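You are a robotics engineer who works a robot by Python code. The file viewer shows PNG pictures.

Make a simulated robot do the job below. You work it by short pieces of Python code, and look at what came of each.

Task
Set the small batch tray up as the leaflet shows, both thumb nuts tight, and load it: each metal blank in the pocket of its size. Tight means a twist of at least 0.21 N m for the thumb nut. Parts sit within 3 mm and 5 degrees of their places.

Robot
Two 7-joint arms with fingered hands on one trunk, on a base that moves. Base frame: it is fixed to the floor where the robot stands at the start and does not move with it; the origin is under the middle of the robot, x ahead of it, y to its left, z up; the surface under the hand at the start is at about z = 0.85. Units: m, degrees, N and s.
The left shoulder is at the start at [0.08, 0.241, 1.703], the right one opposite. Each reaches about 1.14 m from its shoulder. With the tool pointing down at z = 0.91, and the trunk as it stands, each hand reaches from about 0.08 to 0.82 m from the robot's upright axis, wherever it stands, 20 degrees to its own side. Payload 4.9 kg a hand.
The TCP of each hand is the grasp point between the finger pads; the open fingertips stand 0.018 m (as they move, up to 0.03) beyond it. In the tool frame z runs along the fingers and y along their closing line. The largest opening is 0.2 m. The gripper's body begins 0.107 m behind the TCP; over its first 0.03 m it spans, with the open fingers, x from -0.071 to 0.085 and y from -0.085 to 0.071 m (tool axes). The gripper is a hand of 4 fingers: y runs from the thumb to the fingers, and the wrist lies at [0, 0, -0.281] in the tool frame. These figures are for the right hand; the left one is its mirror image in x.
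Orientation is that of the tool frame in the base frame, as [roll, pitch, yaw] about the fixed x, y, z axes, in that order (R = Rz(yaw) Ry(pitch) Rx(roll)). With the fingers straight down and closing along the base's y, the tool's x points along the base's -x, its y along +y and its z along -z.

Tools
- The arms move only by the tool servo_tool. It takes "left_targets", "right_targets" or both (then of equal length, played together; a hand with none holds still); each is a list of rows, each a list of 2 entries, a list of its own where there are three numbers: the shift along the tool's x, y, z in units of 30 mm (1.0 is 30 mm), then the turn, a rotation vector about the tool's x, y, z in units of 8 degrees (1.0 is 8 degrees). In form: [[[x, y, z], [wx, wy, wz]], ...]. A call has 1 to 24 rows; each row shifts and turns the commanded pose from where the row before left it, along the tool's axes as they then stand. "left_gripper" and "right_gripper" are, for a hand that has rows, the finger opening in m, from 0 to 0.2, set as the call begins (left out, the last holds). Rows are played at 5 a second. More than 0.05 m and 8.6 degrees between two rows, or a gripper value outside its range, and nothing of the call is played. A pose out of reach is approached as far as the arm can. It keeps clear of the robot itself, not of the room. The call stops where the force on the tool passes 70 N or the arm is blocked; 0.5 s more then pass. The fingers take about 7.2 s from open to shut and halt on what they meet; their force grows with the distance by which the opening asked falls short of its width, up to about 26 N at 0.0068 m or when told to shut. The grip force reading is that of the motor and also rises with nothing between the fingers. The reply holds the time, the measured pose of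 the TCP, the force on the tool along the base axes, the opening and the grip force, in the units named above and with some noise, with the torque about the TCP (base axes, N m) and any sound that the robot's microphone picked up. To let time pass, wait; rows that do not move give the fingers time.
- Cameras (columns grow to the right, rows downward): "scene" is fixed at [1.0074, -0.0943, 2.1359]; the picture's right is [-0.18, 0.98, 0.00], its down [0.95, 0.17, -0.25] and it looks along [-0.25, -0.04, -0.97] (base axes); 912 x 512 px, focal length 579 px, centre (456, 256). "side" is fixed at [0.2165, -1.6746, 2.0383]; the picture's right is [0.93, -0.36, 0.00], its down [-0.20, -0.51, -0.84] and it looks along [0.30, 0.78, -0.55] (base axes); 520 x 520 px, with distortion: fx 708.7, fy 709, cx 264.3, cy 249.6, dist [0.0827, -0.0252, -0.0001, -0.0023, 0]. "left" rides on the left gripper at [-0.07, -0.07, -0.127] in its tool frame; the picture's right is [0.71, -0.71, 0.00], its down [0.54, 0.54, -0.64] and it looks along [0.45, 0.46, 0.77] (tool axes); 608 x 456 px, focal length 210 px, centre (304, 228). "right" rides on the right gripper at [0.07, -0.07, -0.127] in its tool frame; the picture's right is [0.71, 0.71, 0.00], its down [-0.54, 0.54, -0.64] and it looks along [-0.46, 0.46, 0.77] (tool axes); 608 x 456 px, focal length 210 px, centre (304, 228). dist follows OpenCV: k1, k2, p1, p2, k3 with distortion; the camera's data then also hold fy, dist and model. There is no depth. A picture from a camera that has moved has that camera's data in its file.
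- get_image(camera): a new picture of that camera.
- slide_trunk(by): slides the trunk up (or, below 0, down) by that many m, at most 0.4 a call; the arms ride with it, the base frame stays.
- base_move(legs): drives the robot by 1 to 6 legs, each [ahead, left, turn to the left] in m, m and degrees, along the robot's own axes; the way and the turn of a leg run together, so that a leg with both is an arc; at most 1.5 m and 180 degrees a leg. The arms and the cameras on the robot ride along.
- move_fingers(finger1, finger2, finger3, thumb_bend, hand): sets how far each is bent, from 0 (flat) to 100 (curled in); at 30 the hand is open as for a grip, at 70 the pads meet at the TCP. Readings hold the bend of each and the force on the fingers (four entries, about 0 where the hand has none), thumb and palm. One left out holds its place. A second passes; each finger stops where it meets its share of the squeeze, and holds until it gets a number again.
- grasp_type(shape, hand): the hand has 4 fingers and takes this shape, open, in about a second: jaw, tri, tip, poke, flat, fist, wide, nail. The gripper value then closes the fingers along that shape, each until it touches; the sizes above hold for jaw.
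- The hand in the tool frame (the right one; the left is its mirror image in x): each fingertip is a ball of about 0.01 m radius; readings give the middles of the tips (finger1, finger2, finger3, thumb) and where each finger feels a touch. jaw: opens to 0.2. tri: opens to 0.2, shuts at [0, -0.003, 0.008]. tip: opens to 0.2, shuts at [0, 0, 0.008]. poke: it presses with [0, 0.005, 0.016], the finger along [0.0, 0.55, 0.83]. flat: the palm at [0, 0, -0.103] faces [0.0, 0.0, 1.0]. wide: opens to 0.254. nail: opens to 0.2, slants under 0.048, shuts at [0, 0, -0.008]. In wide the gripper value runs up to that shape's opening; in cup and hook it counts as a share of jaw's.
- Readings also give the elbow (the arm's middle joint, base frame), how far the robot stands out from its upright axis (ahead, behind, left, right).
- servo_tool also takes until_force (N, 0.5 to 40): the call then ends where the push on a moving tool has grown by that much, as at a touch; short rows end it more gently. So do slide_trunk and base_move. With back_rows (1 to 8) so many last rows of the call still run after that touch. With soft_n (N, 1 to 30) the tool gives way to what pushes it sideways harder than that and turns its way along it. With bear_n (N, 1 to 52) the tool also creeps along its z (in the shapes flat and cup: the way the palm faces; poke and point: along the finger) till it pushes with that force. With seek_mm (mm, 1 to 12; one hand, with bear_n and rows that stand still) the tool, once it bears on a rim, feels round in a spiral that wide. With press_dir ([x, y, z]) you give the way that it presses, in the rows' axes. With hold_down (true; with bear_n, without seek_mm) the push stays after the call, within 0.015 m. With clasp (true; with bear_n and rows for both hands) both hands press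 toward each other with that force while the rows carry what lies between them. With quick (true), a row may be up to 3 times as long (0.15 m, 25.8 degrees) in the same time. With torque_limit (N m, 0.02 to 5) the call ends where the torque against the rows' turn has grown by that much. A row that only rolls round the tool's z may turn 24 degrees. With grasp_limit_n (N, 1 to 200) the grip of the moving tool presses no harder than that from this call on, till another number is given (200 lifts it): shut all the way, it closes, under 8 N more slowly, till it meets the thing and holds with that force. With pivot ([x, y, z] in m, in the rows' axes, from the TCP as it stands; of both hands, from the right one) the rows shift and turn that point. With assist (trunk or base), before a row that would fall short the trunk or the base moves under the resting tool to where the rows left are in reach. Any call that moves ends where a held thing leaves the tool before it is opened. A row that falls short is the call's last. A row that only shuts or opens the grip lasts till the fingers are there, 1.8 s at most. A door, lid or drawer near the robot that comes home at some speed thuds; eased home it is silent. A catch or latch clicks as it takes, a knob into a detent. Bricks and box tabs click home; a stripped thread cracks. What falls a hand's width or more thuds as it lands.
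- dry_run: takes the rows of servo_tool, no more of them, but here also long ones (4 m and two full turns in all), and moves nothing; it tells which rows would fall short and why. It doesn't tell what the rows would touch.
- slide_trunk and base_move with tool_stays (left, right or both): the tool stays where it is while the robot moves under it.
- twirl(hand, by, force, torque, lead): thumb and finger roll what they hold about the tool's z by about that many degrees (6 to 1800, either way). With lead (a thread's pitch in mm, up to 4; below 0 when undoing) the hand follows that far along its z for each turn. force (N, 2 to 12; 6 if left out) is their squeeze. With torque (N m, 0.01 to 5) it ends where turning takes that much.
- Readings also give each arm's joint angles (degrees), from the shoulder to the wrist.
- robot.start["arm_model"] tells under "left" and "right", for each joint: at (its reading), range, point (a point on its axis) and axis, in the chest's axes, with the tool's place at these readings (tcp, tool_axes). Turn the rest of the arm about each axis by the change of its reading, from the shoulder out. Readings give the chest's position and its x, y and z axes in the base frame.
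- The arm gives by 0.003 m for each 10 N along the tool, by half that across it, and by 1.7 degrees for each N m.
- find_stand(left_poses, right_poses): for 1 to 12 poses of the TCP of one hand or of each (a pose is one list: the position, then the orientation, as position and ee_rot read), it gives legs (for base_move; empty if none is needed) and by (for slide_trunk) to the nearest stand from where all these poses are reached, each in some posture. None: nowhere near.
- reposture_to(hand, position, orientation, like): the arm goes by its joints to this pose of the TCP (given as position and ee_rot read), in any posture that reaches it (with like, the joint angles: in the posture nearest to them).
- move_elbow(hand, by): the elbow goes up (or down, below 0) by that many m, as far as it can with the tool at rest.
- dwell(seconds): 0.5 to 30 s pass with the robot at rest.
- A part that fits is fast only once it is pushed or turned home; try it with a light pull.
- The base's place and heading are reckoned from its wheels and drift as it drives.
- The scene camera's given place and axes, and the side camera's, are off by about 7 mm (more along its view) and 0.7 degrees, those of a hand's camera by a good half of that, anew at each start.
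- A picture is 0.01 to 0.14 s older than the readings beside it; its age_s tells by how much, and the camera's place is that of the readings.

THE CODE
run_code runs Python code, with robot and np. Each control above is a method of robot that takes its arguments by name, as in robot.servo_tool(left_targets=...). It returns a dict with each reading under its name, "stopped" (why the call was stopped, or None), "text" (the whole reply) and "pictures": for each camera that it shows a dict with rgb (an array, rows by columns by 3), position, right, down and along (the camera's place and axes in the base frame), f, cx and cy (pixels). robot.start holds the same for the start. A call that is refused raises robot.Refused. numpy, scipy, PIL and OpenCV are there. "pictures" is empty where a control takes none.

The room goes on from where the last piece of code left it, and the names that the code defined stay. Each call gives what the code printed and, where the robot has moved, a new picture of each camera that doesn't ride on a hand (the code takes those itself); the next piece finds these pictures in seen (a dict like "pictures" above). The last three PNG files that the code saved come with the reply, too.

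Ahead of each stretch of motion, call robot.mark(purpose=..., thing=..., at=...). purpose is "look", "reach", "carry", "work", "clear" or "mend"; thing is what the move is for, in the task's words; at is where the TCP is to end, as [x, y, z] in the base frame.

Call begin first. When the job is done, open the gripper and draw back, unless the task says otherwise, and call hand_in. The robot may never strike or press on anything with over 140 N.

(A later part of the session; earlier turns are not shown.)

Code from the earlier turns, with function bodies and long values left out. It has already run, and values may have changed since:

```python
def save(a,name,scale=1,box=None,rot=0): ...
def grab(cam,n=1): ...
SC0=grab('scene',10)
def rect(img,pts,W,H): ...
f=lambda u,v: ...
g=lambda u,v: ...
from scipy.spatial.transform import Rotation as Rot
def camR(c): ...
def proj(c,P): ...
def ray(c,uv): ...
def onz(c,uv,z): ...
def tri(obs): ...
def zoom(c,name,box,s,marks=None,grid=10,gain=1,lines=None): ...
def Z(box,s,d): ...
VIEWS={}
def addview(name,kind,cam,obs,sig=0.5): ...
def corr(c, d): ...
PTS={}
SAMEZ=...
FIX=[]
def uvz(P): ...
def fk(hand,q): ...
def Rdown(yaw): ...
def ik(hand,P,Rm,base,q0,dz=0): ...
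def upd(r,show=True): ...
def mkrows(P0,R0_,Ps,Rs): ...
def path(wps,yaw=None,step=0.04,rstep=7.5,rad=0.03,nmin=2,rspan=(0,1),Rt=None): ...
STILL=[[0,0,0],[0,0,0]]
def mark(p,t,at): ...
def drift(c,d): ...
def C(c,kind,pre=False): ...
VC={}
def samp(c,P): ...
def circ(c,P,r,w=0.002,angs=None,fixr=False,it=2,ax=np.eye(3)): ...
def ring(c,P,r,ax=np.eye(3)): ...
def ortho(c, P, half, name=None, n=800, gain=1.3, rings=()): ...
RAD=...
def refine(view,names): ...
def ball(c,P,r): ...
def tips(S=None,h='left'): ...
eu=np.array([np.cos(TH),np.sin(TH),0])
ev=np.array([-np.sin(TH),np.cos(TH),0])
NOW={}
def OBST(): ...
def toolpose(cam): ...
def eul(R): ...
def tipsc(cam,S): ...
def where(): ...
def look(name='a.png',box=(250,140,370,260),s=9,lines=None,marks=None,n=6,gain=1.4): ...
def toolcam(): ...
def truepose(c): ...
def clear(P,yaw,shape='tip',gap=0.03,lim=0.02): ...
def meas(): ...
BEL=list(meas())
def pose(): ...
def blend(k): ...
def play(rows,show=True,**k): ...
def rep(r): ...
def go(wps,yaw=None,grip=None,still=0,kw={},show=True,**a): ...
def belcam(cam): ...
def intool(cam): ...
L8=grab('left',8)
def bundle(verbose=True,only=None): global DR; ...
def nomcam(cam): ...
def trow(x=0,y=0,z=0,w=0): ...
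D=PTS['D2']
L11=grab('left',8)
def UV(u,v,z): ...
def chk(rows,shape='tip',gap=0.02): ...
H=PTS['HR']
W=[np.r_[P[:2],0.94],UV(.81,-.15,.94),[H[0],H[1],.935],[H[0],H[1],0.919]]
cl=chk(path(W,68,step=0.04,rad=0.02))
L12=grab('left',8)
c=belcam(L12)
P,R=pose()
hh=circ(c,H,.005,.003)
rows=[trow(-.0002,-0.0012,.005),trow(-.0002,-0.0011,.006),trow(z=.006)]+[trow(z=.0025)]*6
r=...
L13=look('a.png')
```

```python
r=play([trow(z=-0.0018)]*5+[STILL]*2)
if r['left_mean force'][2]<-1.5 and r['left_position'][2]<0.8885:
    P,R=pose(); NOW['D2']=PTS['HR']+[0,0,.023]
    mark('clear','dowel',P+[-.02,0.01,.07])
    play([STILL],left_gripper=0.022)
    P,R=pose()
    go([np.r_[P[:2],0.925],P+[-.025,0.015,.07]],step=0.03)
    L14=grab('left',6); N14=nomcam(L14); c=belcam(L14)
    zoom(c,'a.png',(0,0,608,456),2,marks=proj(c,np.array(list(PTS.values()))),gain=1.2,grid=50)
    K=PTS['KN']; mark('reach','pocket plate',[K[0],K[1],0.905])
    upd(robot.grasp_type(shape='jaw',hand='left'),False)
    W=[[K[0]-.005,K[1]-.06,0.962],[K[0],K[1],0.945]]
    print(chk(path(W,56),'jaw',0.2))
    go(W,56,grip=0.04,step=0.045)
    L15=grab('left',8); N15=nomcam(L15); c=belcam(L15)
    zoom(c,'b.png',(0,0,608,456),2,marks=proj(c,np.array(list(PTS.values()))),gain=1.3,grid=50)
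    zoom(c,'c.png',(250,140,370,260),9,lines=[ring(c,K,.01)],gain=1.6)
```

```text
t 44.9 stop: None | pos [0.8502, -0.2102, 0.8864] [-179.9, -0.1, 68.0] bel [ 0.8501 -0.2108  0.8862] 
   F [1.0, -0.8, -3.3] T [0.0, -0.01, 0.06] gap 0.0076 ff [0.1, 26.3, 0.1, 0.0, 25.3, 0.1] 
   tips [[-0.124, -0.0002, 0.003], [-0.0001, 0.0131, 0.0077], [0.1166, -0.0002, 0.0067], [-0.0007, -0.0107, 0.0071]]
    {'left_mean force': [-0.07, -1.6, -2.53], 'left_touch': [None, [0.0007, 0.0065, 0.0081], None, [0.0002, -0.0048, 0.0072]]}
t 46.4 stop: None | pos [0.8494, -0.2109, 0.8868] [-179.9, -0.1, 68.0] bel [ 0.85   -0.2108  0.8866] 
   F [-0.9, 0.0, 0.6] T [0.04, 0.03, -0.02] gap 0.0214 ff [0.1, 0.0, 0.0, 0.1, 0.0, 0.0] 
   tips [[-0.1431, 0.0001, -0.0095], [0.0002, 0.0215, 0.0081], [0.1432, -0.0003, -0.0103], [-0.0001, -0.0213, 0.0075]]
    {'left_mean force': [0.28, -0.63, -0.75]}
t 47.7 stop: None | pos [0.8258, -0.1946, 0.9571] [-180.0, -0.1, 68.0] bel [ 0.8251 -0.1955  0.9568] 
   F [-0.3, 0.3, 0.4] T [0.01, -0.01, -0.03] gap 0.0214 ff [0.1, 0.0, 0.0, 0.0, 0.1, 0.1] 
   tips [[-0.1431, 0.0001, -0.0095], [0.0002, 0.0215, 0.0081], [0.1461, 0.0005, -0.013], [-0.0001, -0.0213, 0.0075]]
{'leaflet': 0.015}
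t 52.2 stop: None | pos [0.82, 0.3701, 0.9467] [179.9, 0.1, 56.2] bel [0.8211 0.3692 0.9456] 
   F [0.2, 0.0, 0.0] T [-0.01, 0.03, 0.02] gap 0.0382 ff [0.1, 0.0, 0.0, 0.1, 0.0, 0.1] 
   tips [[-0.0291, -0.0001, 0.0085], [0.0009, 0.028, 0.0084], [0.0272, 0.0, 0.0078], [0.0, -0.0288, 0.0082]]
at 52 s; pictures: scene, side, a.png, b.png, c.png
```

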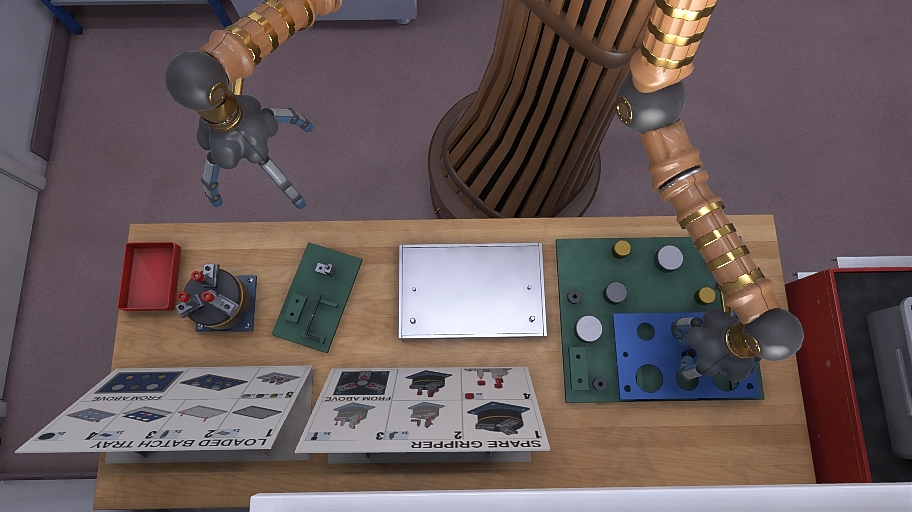

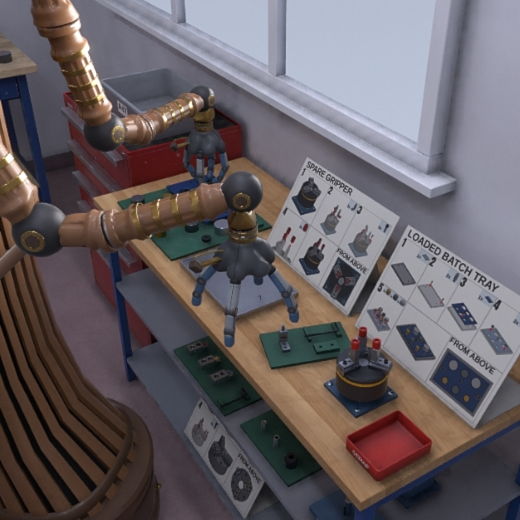

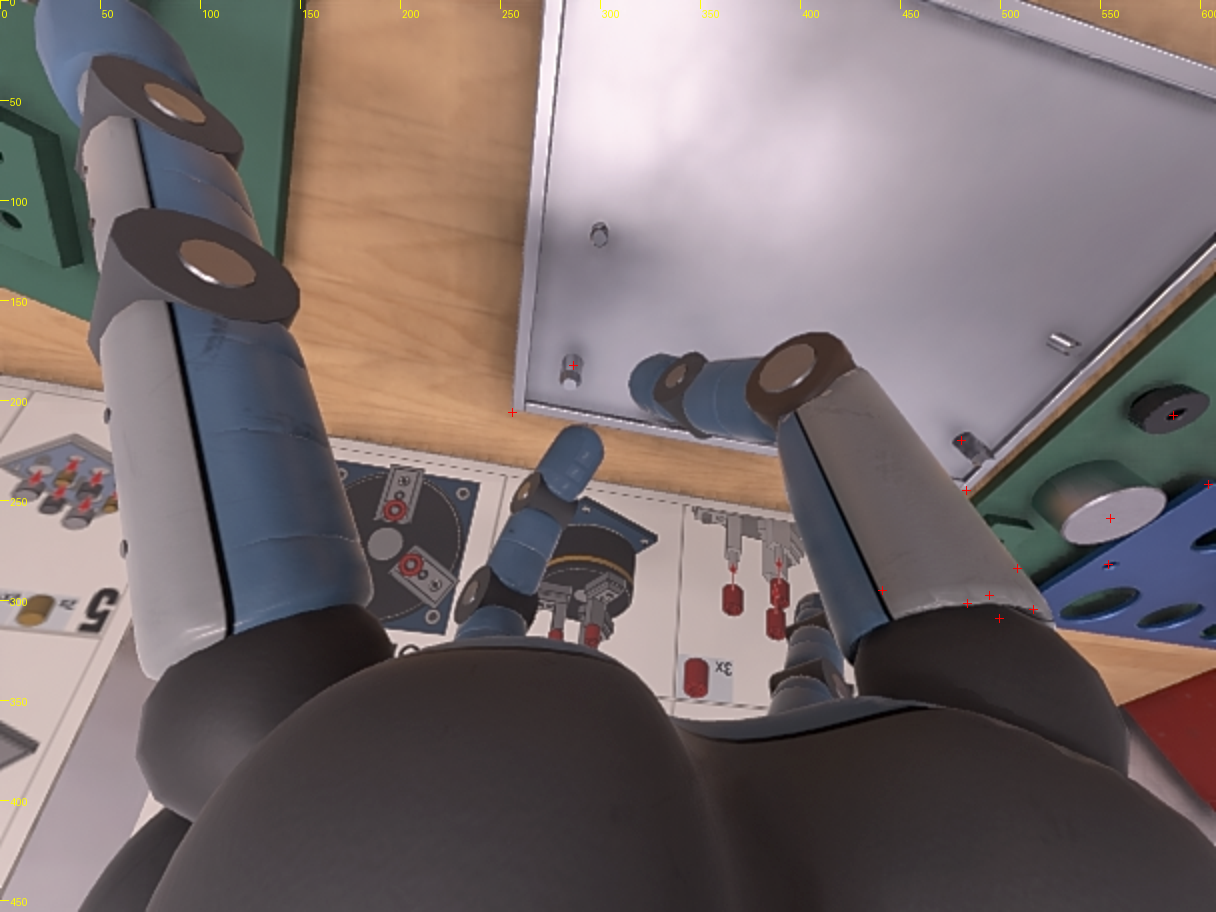

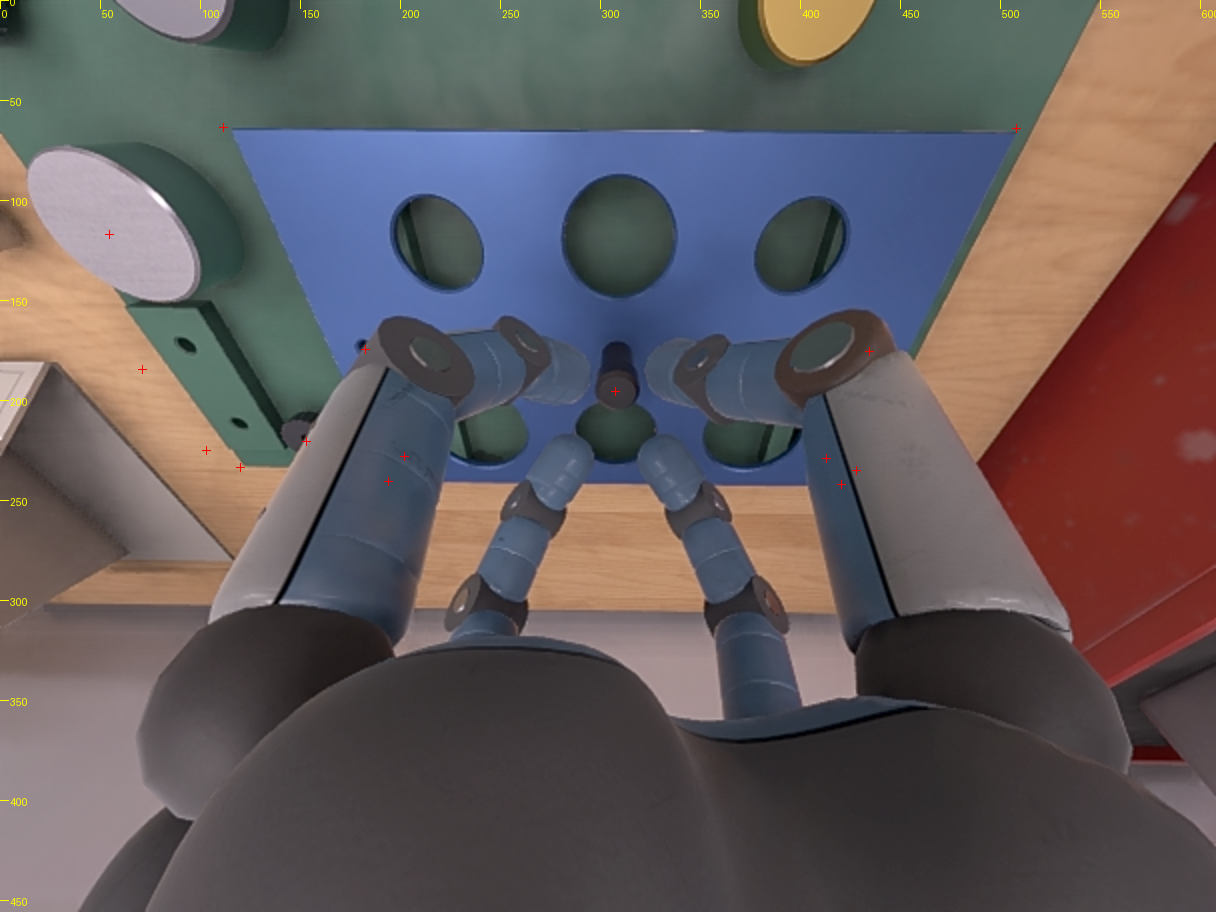

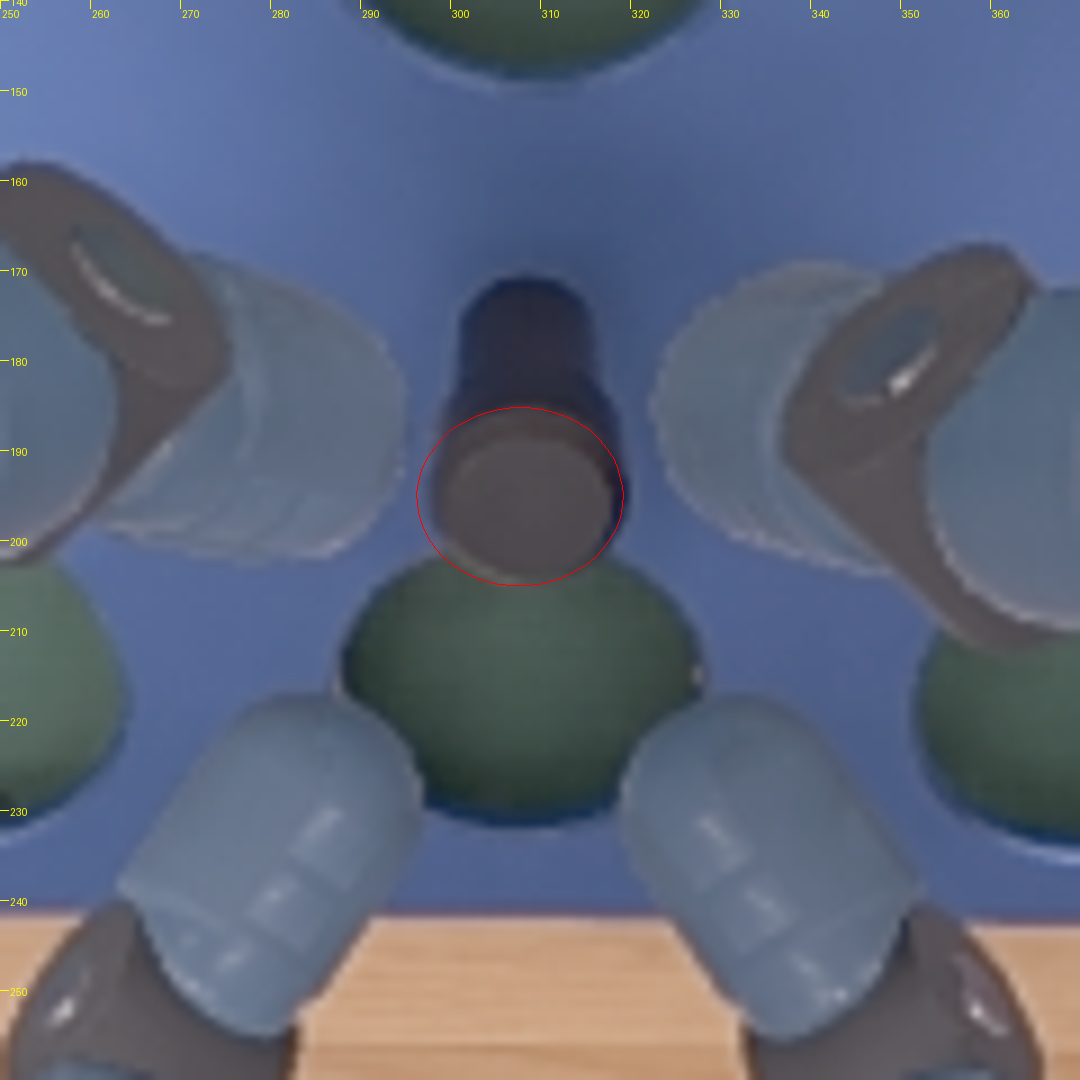

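```python
SC5=grab('scene',10)
c=C(N14,'left'); zoom(c,'a.png',(245,100,325,215),9,gain=1.1); zoom(c,'b.png',(465,150,608,300),7,gain=1.3)
c=C(N15,'left'); zoom(c,'c.png',(80,50,540,240),3,gain=1.3)
```

```text
at 52 s; pictures: a.png, b.png, c.png
```

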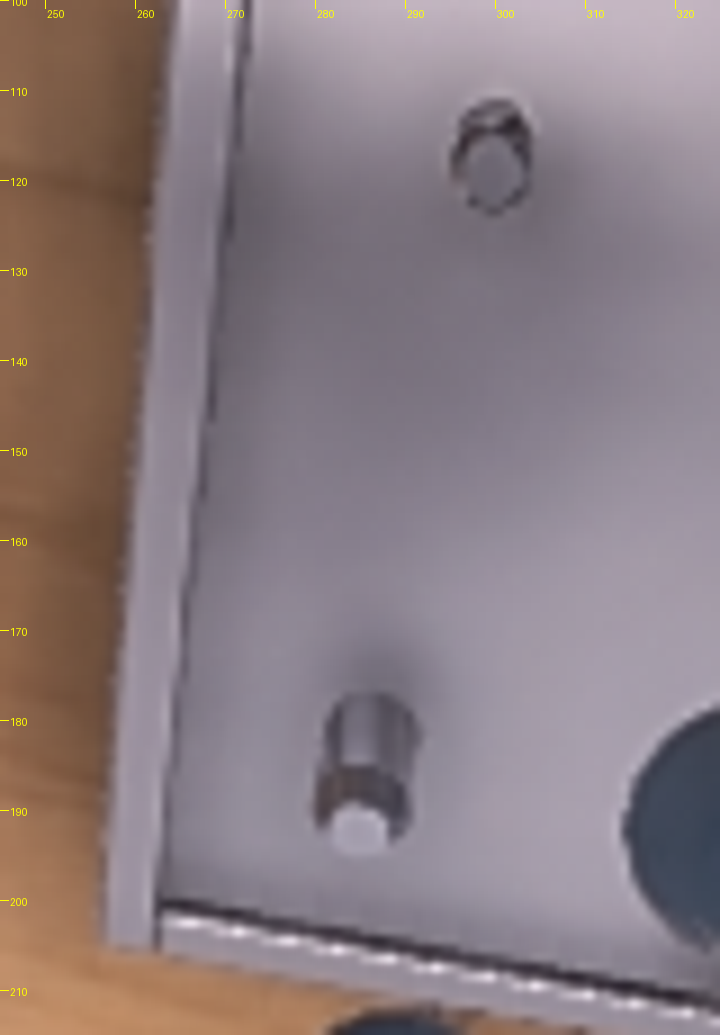

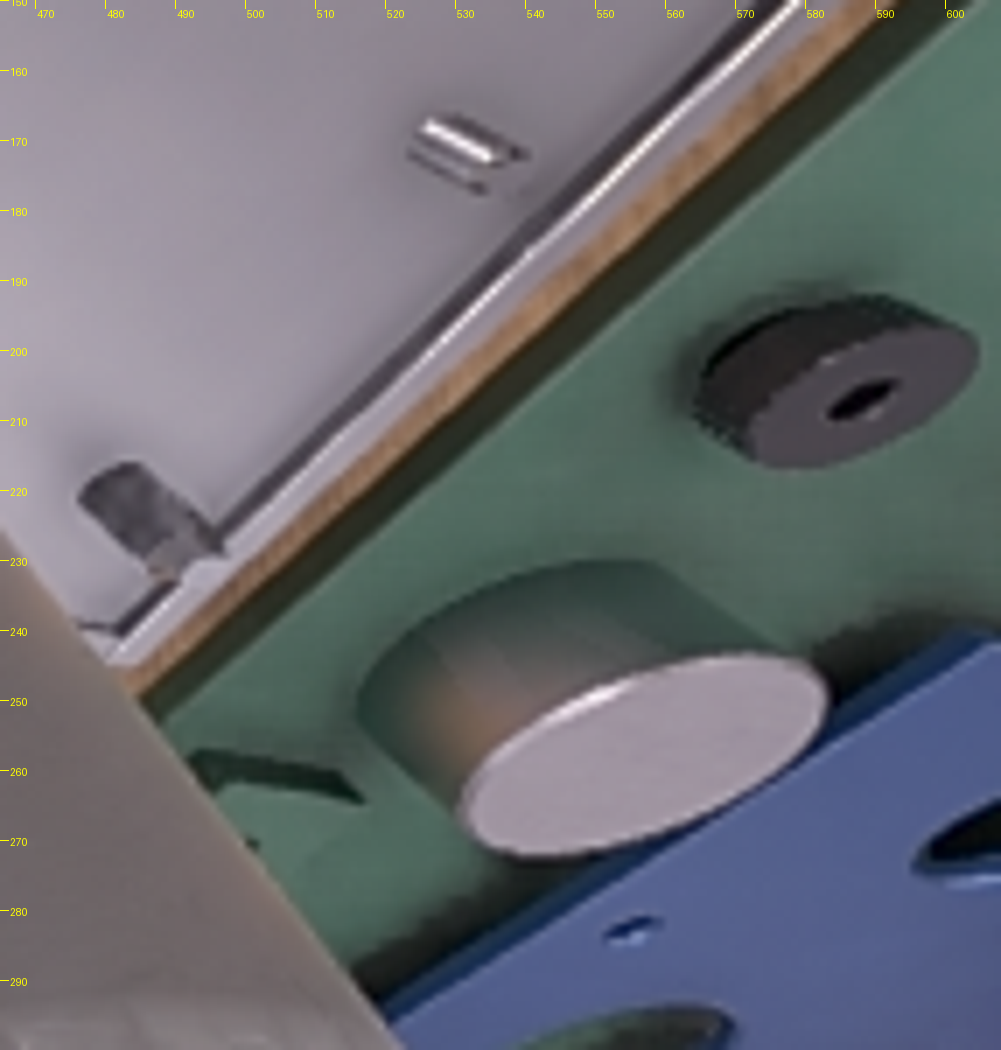

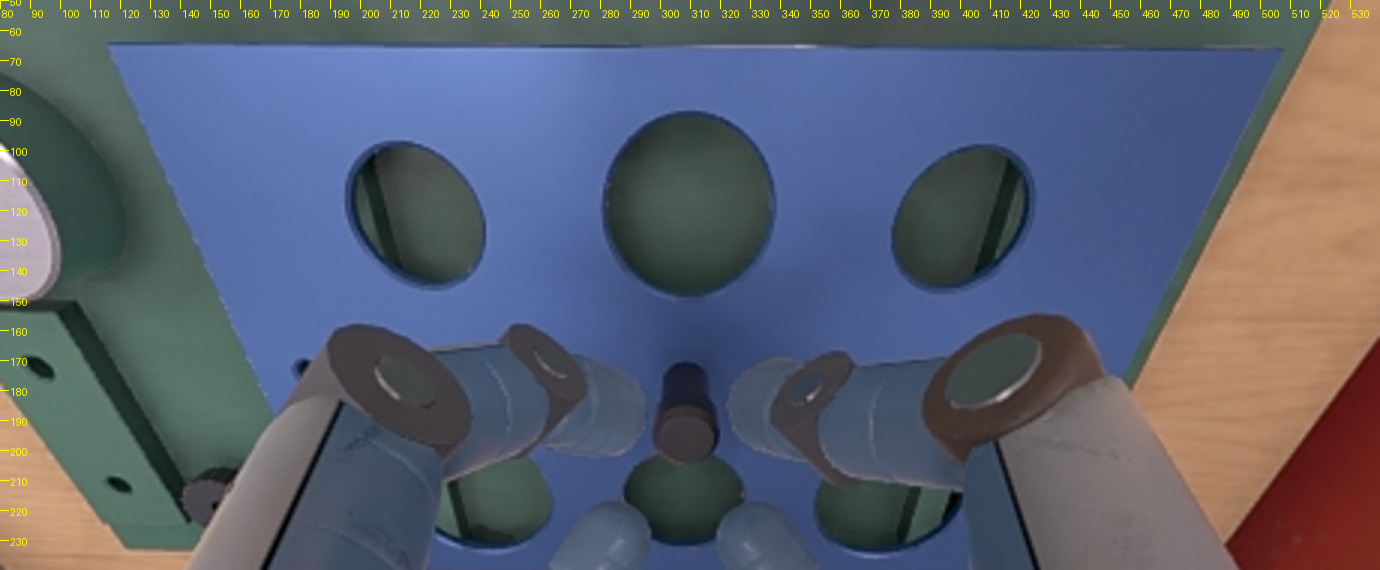

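```python
pk=Z((550,228),6,dict(kYR=(575,622),kGN=(792,613),kYL=(1012,614),kWR=(597,903),kGF=(826,905),kWL=(1053,895)))
addview('SC0','scene',SC0,pk); sc=C(SC0,'scene')
for n in pk: PTS[n]=onz(sc,pk[n],0.877); RAD[n]=dict(Y=.019,G=.024,W=.029)[n[1]]
SAMEZ+= [list(pk),['SL','SR'],['E1','E2']]
refine('SC0',list(pk)); refine('L1',['kYR','kGN','kWR','kYL']); refine('L2',['kYR','kGN','kWR','kYL']); refine('L0',['kYL'])
addview('L15','left',N15,Z((80,50),3,dict(plA=(107,44),plB=(1284,48))),0.3)
addview('L15','left',N15,Z((250,140),9,dict(KN=(528,510))))
refine('L15',['kYR','kGN','kYL','W2'])
addview('L14','left',N14,Z((245,100),9,dict(SR=(493,173),E2=(359,830),trD=(103,945))),0.3)
addview('L14','left',N14,Z((465,150),7,dict(N1=(864,400),SL=(512,180),psR=(636,931),plA=(982,640))))
refine('L14',['W2'])
addview('L8','left',L8,Z((300,80),7,dict(SL=(128,153))))
VIEWS['L12']['obs']['SR']=np.array([335.3,102.3]); VIEWS['L12']['obs']['trC']=np.array([532.5,256.])
zoom(SC5,'a.png',(395,275,555,335),8,gain=0.8)
zoom(L12,'b.png',(515,205,608,270),12,gain=1.3)
zoom(L12,'c.png',(320,85,350,115),20,gain=1.0)
```

```text
SC0 kYR d 38.9 e 0.20 ok 1.00 shift px [0.1 0. ]
SC0 kGN d 48.6 e 0.21 ok 1.00 shift px [0.1 0. ]
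SC0 kYL d 37.8 e 0.21 ok 1.00 shift px [0.  0.1]
SC0 kWR d 59.0 e 0.14 ok 1.00 shift px [-0.1  0. ]
SC0 kGF d 48.8 e 0.15 ok 1.00 shift px [-0.1 -0.1]
SC0 kWL d 58.7 e 0.26 ok 1.00 shift px [0. 0.]
L1 kYR d 38.0 e 0.24 ok 1.00 shift px [ 0.5 -0.1]
L1 kGN d 47.4 e 0.27 ok 1.00 shift px [0.4 0.1]
L1 kWR d 57.6 e 0.31 ok 1.00 shift px [ 0.6 -0.3]
L1 kYL d 36.5 e 0.13 ok 1.00 shift px [0.3 0.3]
L2 kYR d 38.2 e 0.26 ok 1.00 shift px [-0.5  0.5]
L2 kGN d 47.5 e 0.34 ok 1.00 shift px [-0.3  0.9]
L2 kWR d 57.8 e 0.27 ok 1.00 shift px [-0.4  0.1]
L2 kYL d 36.8 e 0.33 ok 1.00 shift px [-0.5  0.7]
L0 kYL d 39.1 e 0.11 ok 1.00 shift px [-0.  -1.5]
L15 kYR d 39.2 e 0.06 ok 1.00 shift px [0.4 1. ]
L15 kGN d 47.8 e 0.17 ok 1.00 shift px [0.2 0.3]
L15 kYL d 37.8 e 0.17 ok 1.00 shift px [-1.4  1.8]
L15 W2 d 52.5 e 0.12 ok 0.98 shift px [ 3.6 -0.5]
L14 W2 d 54.8 e 0.43 ok 1.00 shift px [ 1.5 -0.2]
at 52 s; pictures: a.png, b.png, c.png
```

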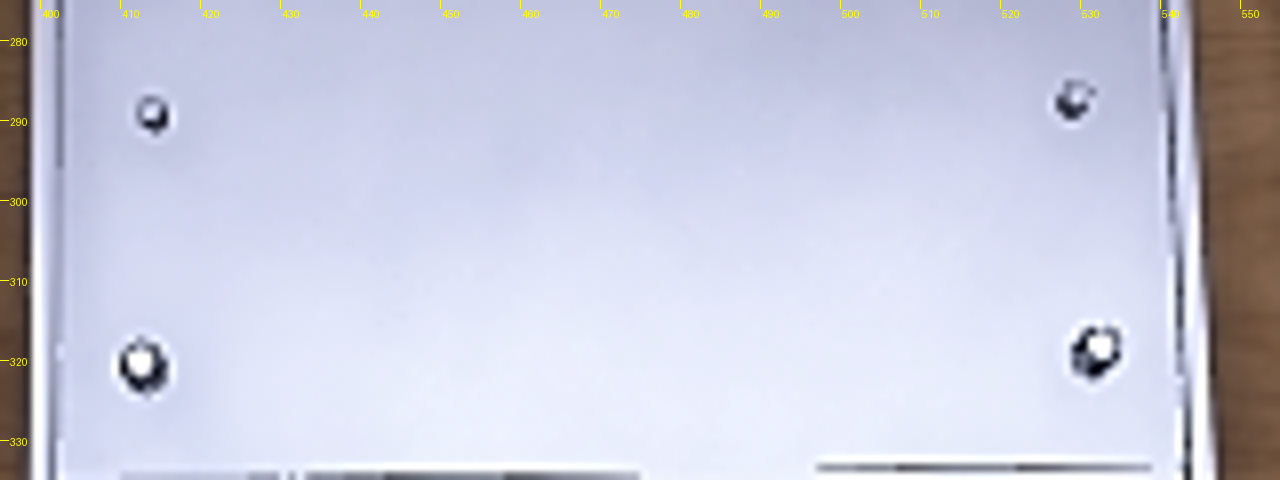

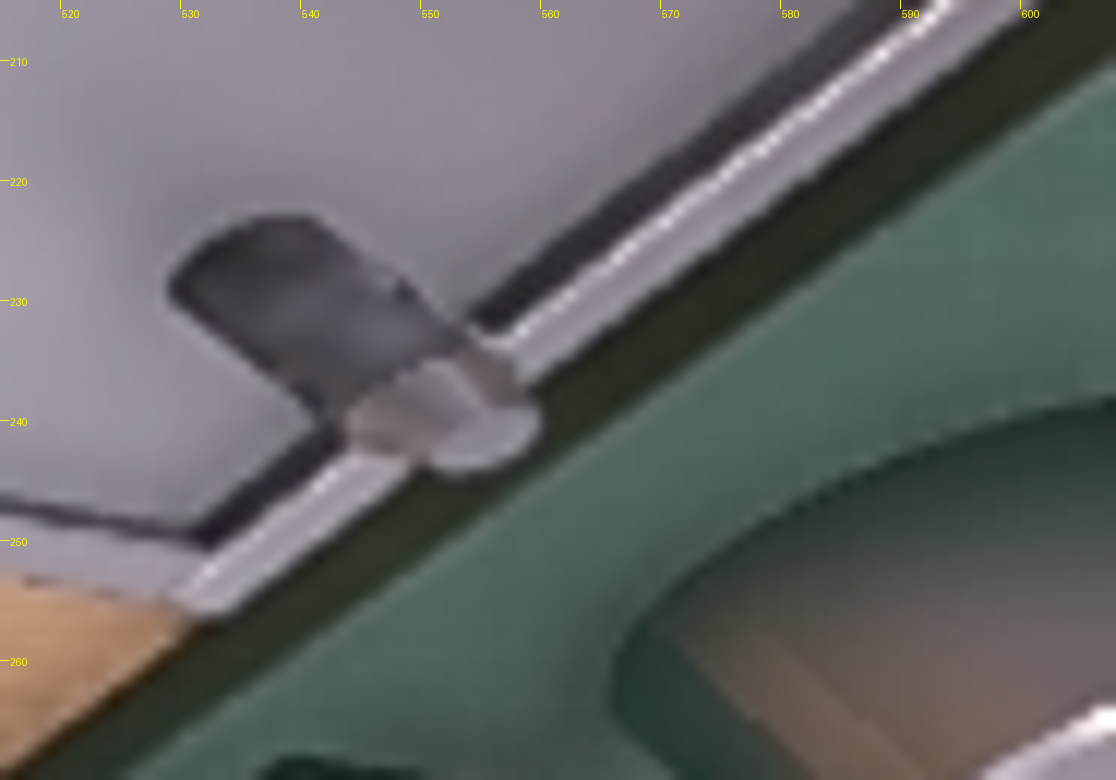

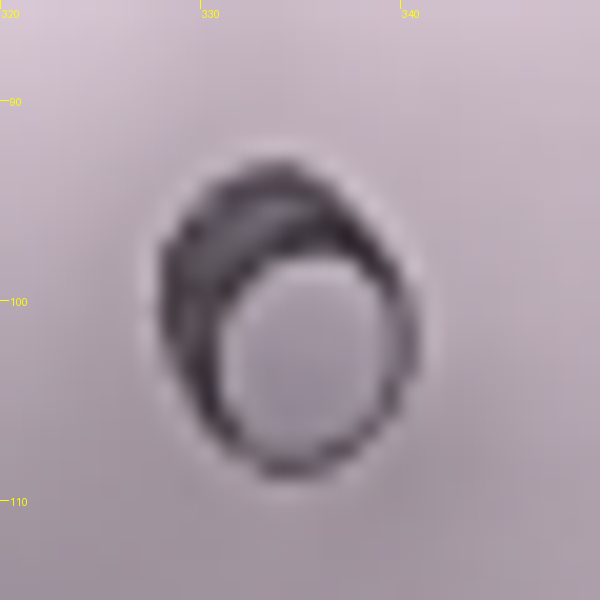

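```python
addview('L12','left',L12,Z((515,205),12,dict(E1=(482,436),trC=(218,618))))
addview('L12','left',L12,Z((320,85),20,dict(SR=(303,357))))
addview('SC0','scene',SC0,Z((395,275),8,dict(E1=(1100,345),E2=(141,358),SR=(151,110),SL=(1077,95))))
FIX[:]=[('HL',np.array([0.8,0.04,0.8660]),np.array([1,1,0.001]))]
for k in ('L15','L4','L8','L14'): VIEWS[k]['obs'].pop('plA',None)
VIEWS['L15']['obs'].pop('plB')
bundle()
d=PTS['HL']-PTS['HR']; print('tray',np.linalg.norm(d),np.degrees(np.arctan2(d[1],d[0])))
for a,b in (('E1','E2'),('SL','SR'),('trC','trD'),('trB','trA'),('pdL','pdR'),('psL','psR'),('kYL','kYR'),('kWL','kWR'),('plB','plA'),('plC','plD')):
    d=PTS[a]-PTS[b]; print(a,b,round(np.linalg.norm(d),4),round(np.degrees(np.arctan2(d[1],d[0])),2),uvz((PTS[a]+PTS[b])/2))
print(uvz(PTS['KN']),uvz(PTS['kGN']),uvz(PTS['kGF']),uvz((PTS['HL']+PTS['HR'])/2))
P,R=truepose(VC['L15']); print(P,eul(R),R.T@(PTS['KN']-P))
```

```text
SC0 rms 0.16 [0. 0. 0.] [0. 0. 0.] {}
R0 rms 0.33 [ 0.1 -0.1  0. ] [0.03 0.03 0.05] {'D2': [-0.4, 1.2]}
SD0 rms 0.28 [0. 0. 0.] [0. 0. 0.] {}
L0 rms 0.19 [-0.   0.   0.2] [-0.03  0.02 -0.04] {}
L1 rms 0.15 [-0.2 -0.1 -0.2] [-0.03 -0.05 -0.1 ] {}
L2 rms 0.19 [ 0.4 -0.5  0.6] [0.01 0.05 0.06] {}
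L3 rms 0.26 [-0.1  0.1 -0.3] [0.09 0.14 0.11] {'psR': [-0.1, 0.6]}
L4 rms 0.16 [ 0.3 -0.2 -0. ] [ 0.06 -0.    0.08] {}
L5 rms 0.12 [-0.3  0.4  0.5] [-0.04  0.01  0.03] {}
L8 rms 0.25 [-0.2 -0.2 -0.2] [-0.06 -0.21 -0.06] {'D2': [0.5, 0.8]}
L12 rms 0.13 [-0.7  0.  -0. ] [-0.01 -0.    0.01] {}
L15 rms 0.23 [ 0.1  0.4 -0.7] [-0.    0.01 -0.13] {}
L14 rms 0.18 [0.7 0.2 0.1] [ 0.02 -0.08 -0.01] {}
drift [ 1.4862 -1.1054] 0.5529651519604505
scene [ 3.7867  3.3278 18.5841] [-0.2291 -0.0491  0.7203]
side [ 3.3073 -0.4133 -8.5205] [0.3266 0.2506 0.5749]
left [-2.362   2.3377  2.4979] [ 0.0589 -0.4584 -0.1531]
right [ 3.7205 -1.124   0.1749] [0.1342 0.1162 0.2585]
D1 [0.8647 0.1496 0.8949] [0.7 0.7 1.1]
D2 [0.9134 0.1586 0.8948] [0.7 0.7 1.1]
E1 [0.8023 0.0406 0.8891] [0.7 0.9 1.1]
E2 [ 0.8508 -0.2105  0.8892] [0.9 0.9 1.1]
G1 [0.5929 0.4263 0.8903] [0.9 1.  1.1]
G2 [0.716  0.2106 0.8903] [0.6 0.7 1.1]
HL [0.803  0.0408 0.866 ] [0.6 0.7 0.9]
HR [ 0.8508 -0.2103  0.866 ] [0.8 0.8 1. ]
KN [0.8226 0.3696 0.9131] [0.7 0.7 1.1]
N1 [0.7381 0.1253 0.8767] [0.6 0.6 1.1]
N2 [0.9133 0.2012 0.8767] [0.7 0.7 1.1]
SL [0.7349 0.0256 0.8798] [0.6 0.7 1.1]
SR [ 0.7817 -0.2217  0.8798] [0.8 0.8 1.1]
W1 [0.619  0.3182 0.89  ] [0.8 0.9 1.1]
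W2 [0.8042 0.1622 0.89  ] [0.6 0.7 1.1]
Y1 [0.6156 0.2137 0.8897] [0.8 0.8 1.3]
Y2 [0.6891 0.4029 0.8897] [0.8 0.9 1.3]
kGF [0.8712 0.379  0.8778] [1.  1.  1.2]
kGN [0.771  0.3598 0.8778] [0.7 0.7 1.2]
kWL [0.8543 0.4568 0.8778] [1.  1.  1.2]
kWR [0.884  0.3002 0.8778] [0.8 0.8 1.2]
kYL [0.7587 0.4362 0.8778] [0.8 0.8 1.2]
kYR [0.788  0.284  0.8778] [0.7 0.7 1.2]
matA [0.6117 0.0706 0.8604] [0.8 0.9 1.1]
matB [0.533  0.4793 0.8604] [1.1 1.1 1.1]
matC [0.8832 0.5473 0.8604] [1.  1.1 1.1]
matD [0.9613 0.1384 0.8604] [0.8 0.7 1.1]
pdL [0.8646 0.5073 0.8785] [0.9 1.  1.1]
pdR [0.9124 0.2567 0.8785] [0.8 0.8 1.1]
plA [0.7617 0.2106 0.8785] [0.7 0.7 1.1]
plB [0.7075 0.4939 0.8785] [0.9 1.  1.1]
plC [0.8829 0.5277 0.8785] [0.9 1.  1.1]
plD [0.9362 0.2444 0.8785] [0.8 0.8 1.1]
psL [0.7965 0.4924 0.8785] [0.9 1.  1.1]
psR [0.8439 0.246  0.8785] [0.7 0.7 1.1]
trA [ 0.6875 -0.2736  0.8705] [1. 1. 1.]
trB [0.6284 0.039  0.8705] [0.8 0.9 1. ]
trC [0.8326 0.0784 0.8705] [0.6 0.7 1. ]
trD [ 0.8925 -0.2342  0.8705] [0.9 0.9 1. ]
tray 0.25558658057874656 100.77771541078036
E1 E2 0.2557 100.93 [ 0.7953 -0.2404  0.8892]
SL SR 0.2517 100.73 [ 0.7259 -0.2403  0.8798]
trC trD 0.3183 100.85 [ 0.8321 -0.2403  0.8705]
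trB trA 0.3181 100.71 [ 0.6237 -0.2401  0.8705]
pdL pdR 0.2551 100.79 [0.9449 0.2063 0.8785]
psL psR 0.2509 100.89 [0.8754 0.2067 0.8785]
kYL kYR 0.155 100.9 [0.8277 0.2067 0.8778]
kWL kWR 0.1594 100.73 [0.9252 0.2065 0.8778]
plB plA 0.2884 100.83 [0.7882 0.2063 0.8785]
plC plD 0.2883 100.65 [0.9663 0.2062 0.8785]
[0.8779 0.2066 0.9131] [0.8253 0.2068 0.8778] [0.9273 0.2066 0.8778] [ 0.7958 -0.2403  0.866 ]
[0.821  0.3693 0.9463] [179.9    0.09  56.19] [0.0012 0.0012 0.0333]
at 52 s; pictures: none, as the robot has not moved
```

```python
K=PTS['KN']; Pt,Rt_=truepose(VC['L15']); BEL[0]=0.5*(BEL[0]+Pt)
go([[K[0]-.0003,K[1],0.902]],56,step=0.012,grip=0.03)
play([STILL],left_gripper=0.0)
L16=grab('left',6); N16=nomcam(L16); c=belcam(L16)
PKN=list(pk)
zoom(c,'a.png',(0,0,608,456),2,lines=[ring(c,PTS[n],RAD[n]) for n in PKN],gain=1.3,grid=50)
P,R=pose(); PG,RG=P,R
T=(PTS['E1']+PTS['E2']+PTS['HL']+PTS['HR'])/4-(PTS['pdL']+PTS['pdR'])/2; T[2]=0
mark('carry','pocket plate',P+T-[0,0,.007])
go([P+[0,0,.045]],step=0.012)
L17=grab('left',6); N17=nomcam(L17); c=belcam(L17); P,R=pose()
zoom(c,'b.png',(0,0,608,456),2,lines=[ring(c,P+R@RG.T@(PTS[n]-PG),RAD[n]) for n in PKN],gain=1.3,grid=50)
```

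```text
t 53.7 stop: None | pos [0.8212, 0.3715, 0.9013] [-180.0, 0.0, 56.2] bel [0.822  0.37   0.9019] 
   F [1.1, -0.1, 0.2] T [-0.02, 0.01, 0.0] gap 0.0301 ff [0.0, 0.1, 0.1, 0.0, 0.1, 0.0] 
   tips [[-0.0243, 0.0, 0.0082], [0.0002, 0.0245, 0.0085], [0.0232, -0.0003, 0.0084], [0.0, -0.024, 0.0082]]
t 55.0 stop: None | pos [0.8204, 0.3723, 0.9004] [-180.0, 0.0, 56.3] bel [0.8208 0.3716 0.8999] 
   F [0.2, 0.1, 0.1] T [0.02, -0.04, 0.05] gap 0.0111 ff [14.3, 16.8, 17.1, 0.0, 15.7, 0.0] 
   tips [[-0.013, -0.0001, 0.0075], [-0.0013, 0.0149, 0.0079], [0.0147, -0.0004, 0.0087], [-0.0004, -0.0138, 0.0071]]
    {'left_mean force': [0.31, 0.06, 0.29], 'left_touch': [[-0.007, 0.0013, 0.0082], [0.0006, 0.0091, 0.0079], [0.0087, 0.0011, 0.0092], [0.0017, -0.0068, 0.0065]]}
t 56.9 stop: None | pos [0.8222, 0.3701, 0.946] [-180.0, 0.0, 56.3] bel [0.8213 0.3711 0.9455] 
   F [-0.2, -0.2, -6.2] T [-0.02, -0.02, 0.0] gap 0.0109 ff [20.3, 23.7, 23.6, 0.0, 22.4, 0.0] 
   tips [[-0.0129, 0.0011, 0.0068], [0.0002, 0.0149, 0.0076], [0.0158, -0.0005, 0.0078], [0.0003, -0.0132, 0.0073]]
    {'left_touch': [[-0.0063, 0.001, 0.0067], [0.0006, 0.0094, 0.0077], [0.0084, 0.0005, 0.0078], [0.0015, -0.007, 0.0067]]}
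at 57 s; pictures: scene, side, a.png, b.png
```

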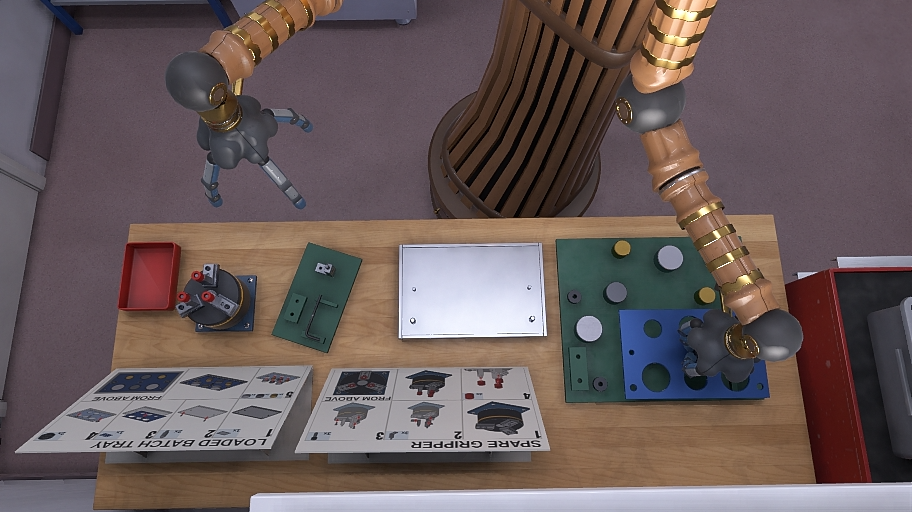

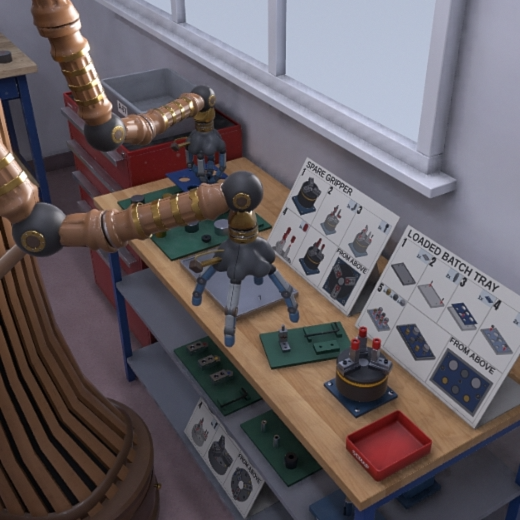

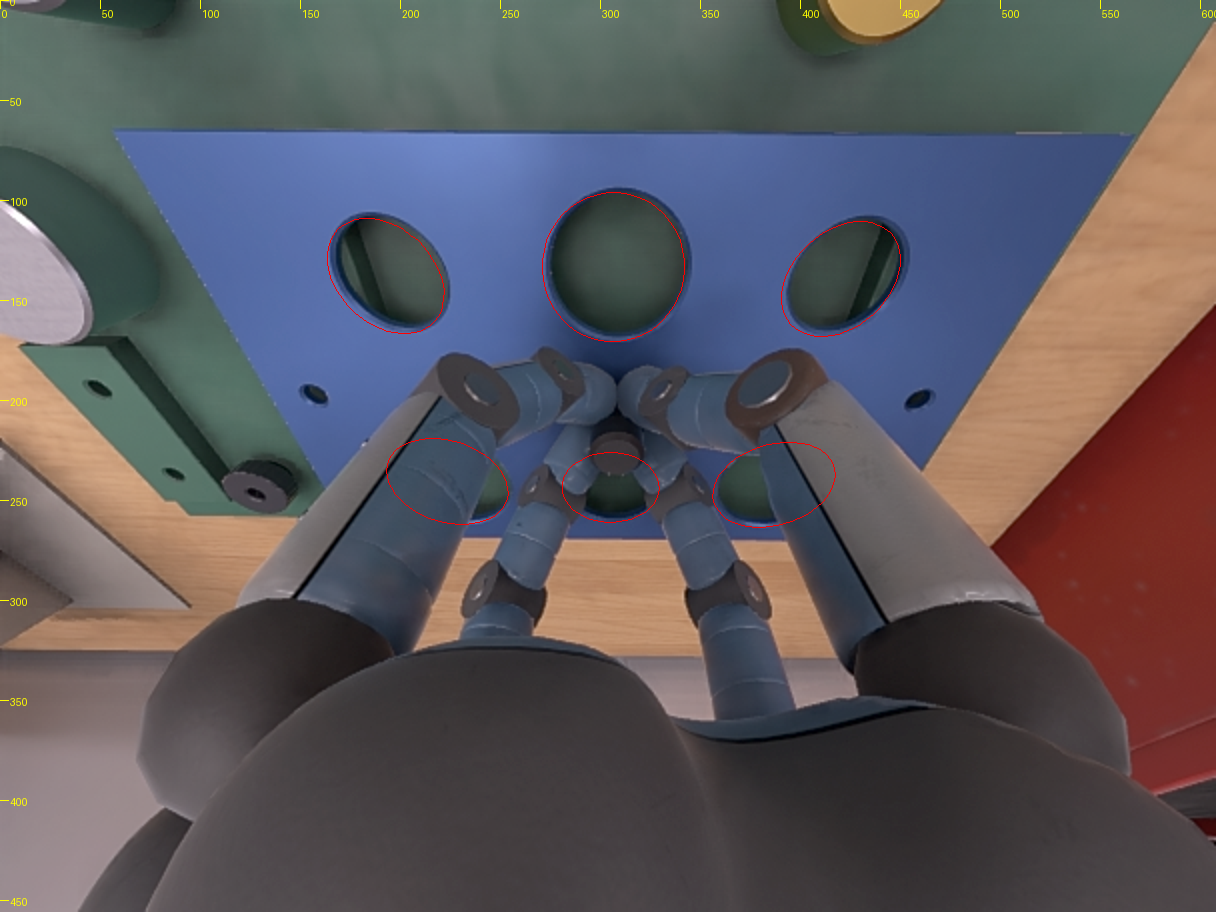

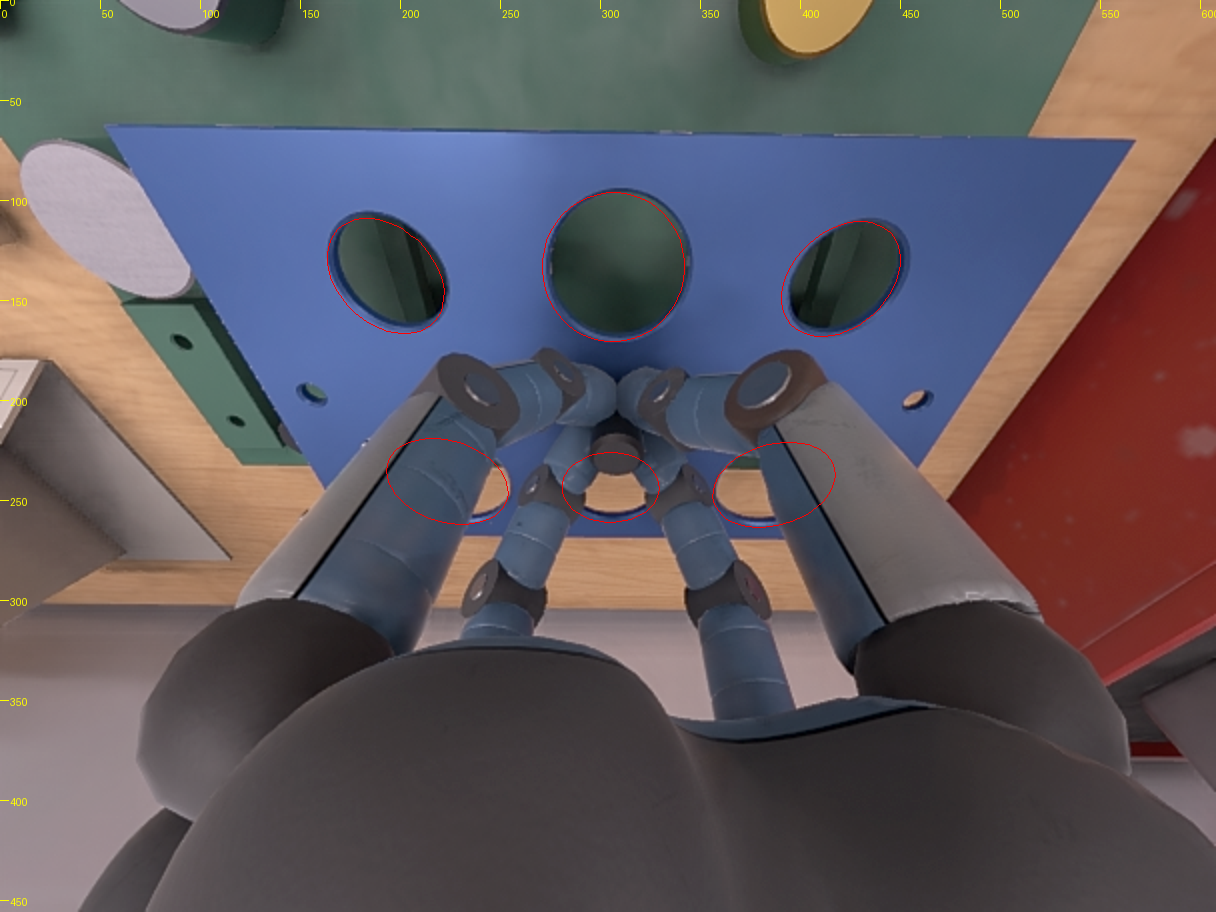

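```python
NOW['knob']=PTS['KN']+T-[0,0,.007]
Tg=PTS['KN']+T
go([UV(.785,.03,.948),[Tg[0],Tg[1],.946],[Tg[0],Tg[1],.931]],step=0.032,rad=0.06)
L18=grab('left',8); N18=nomcam(L18); SC6=grab('scene',10); R6=grab('right',6); SD6=grab('side',6); c=belcam(L18)
zoom(c,'a.png',(0,0,608,456),2,marks=proj(c,np.array([PTS[n] for n in('trA','trB','SL','SR','E1','E2')])),gain=1.2,grid=50)
zoom(SC6,'b.png',(385,225,565,350),7)
```

```text
t 60.9 stop: None | pos [0.7586, -0.0992, 0.9303] [180.0, 0.0, 56.3] bel [ 0.7583 -0.0992  0.9308] 
   F [-0.2, 0.6, -6.3] T [-0.02, -0.01, -0.02] gap 0.0109 ff [20.0, 25.5, 25.3, 0.0, 22.0, 0.0] 
   tips [[-0.0129, 0.0011, 0.0068], [0.0002, 0.0149, 0.0076], [0.0158, -0.0005, 0.0078], [0.0003, -0.0132, 0.0073]]
    {'left_touch': [[-0.0073, 0.0015, 0.0066], [0.0002, 0.0085, 0.0077], [0.01, 0.0008, 0.0083], [0.002, -0.0064, 0.0065]]}
at 61 s; pictures: scene, side, a.png, b.png
```

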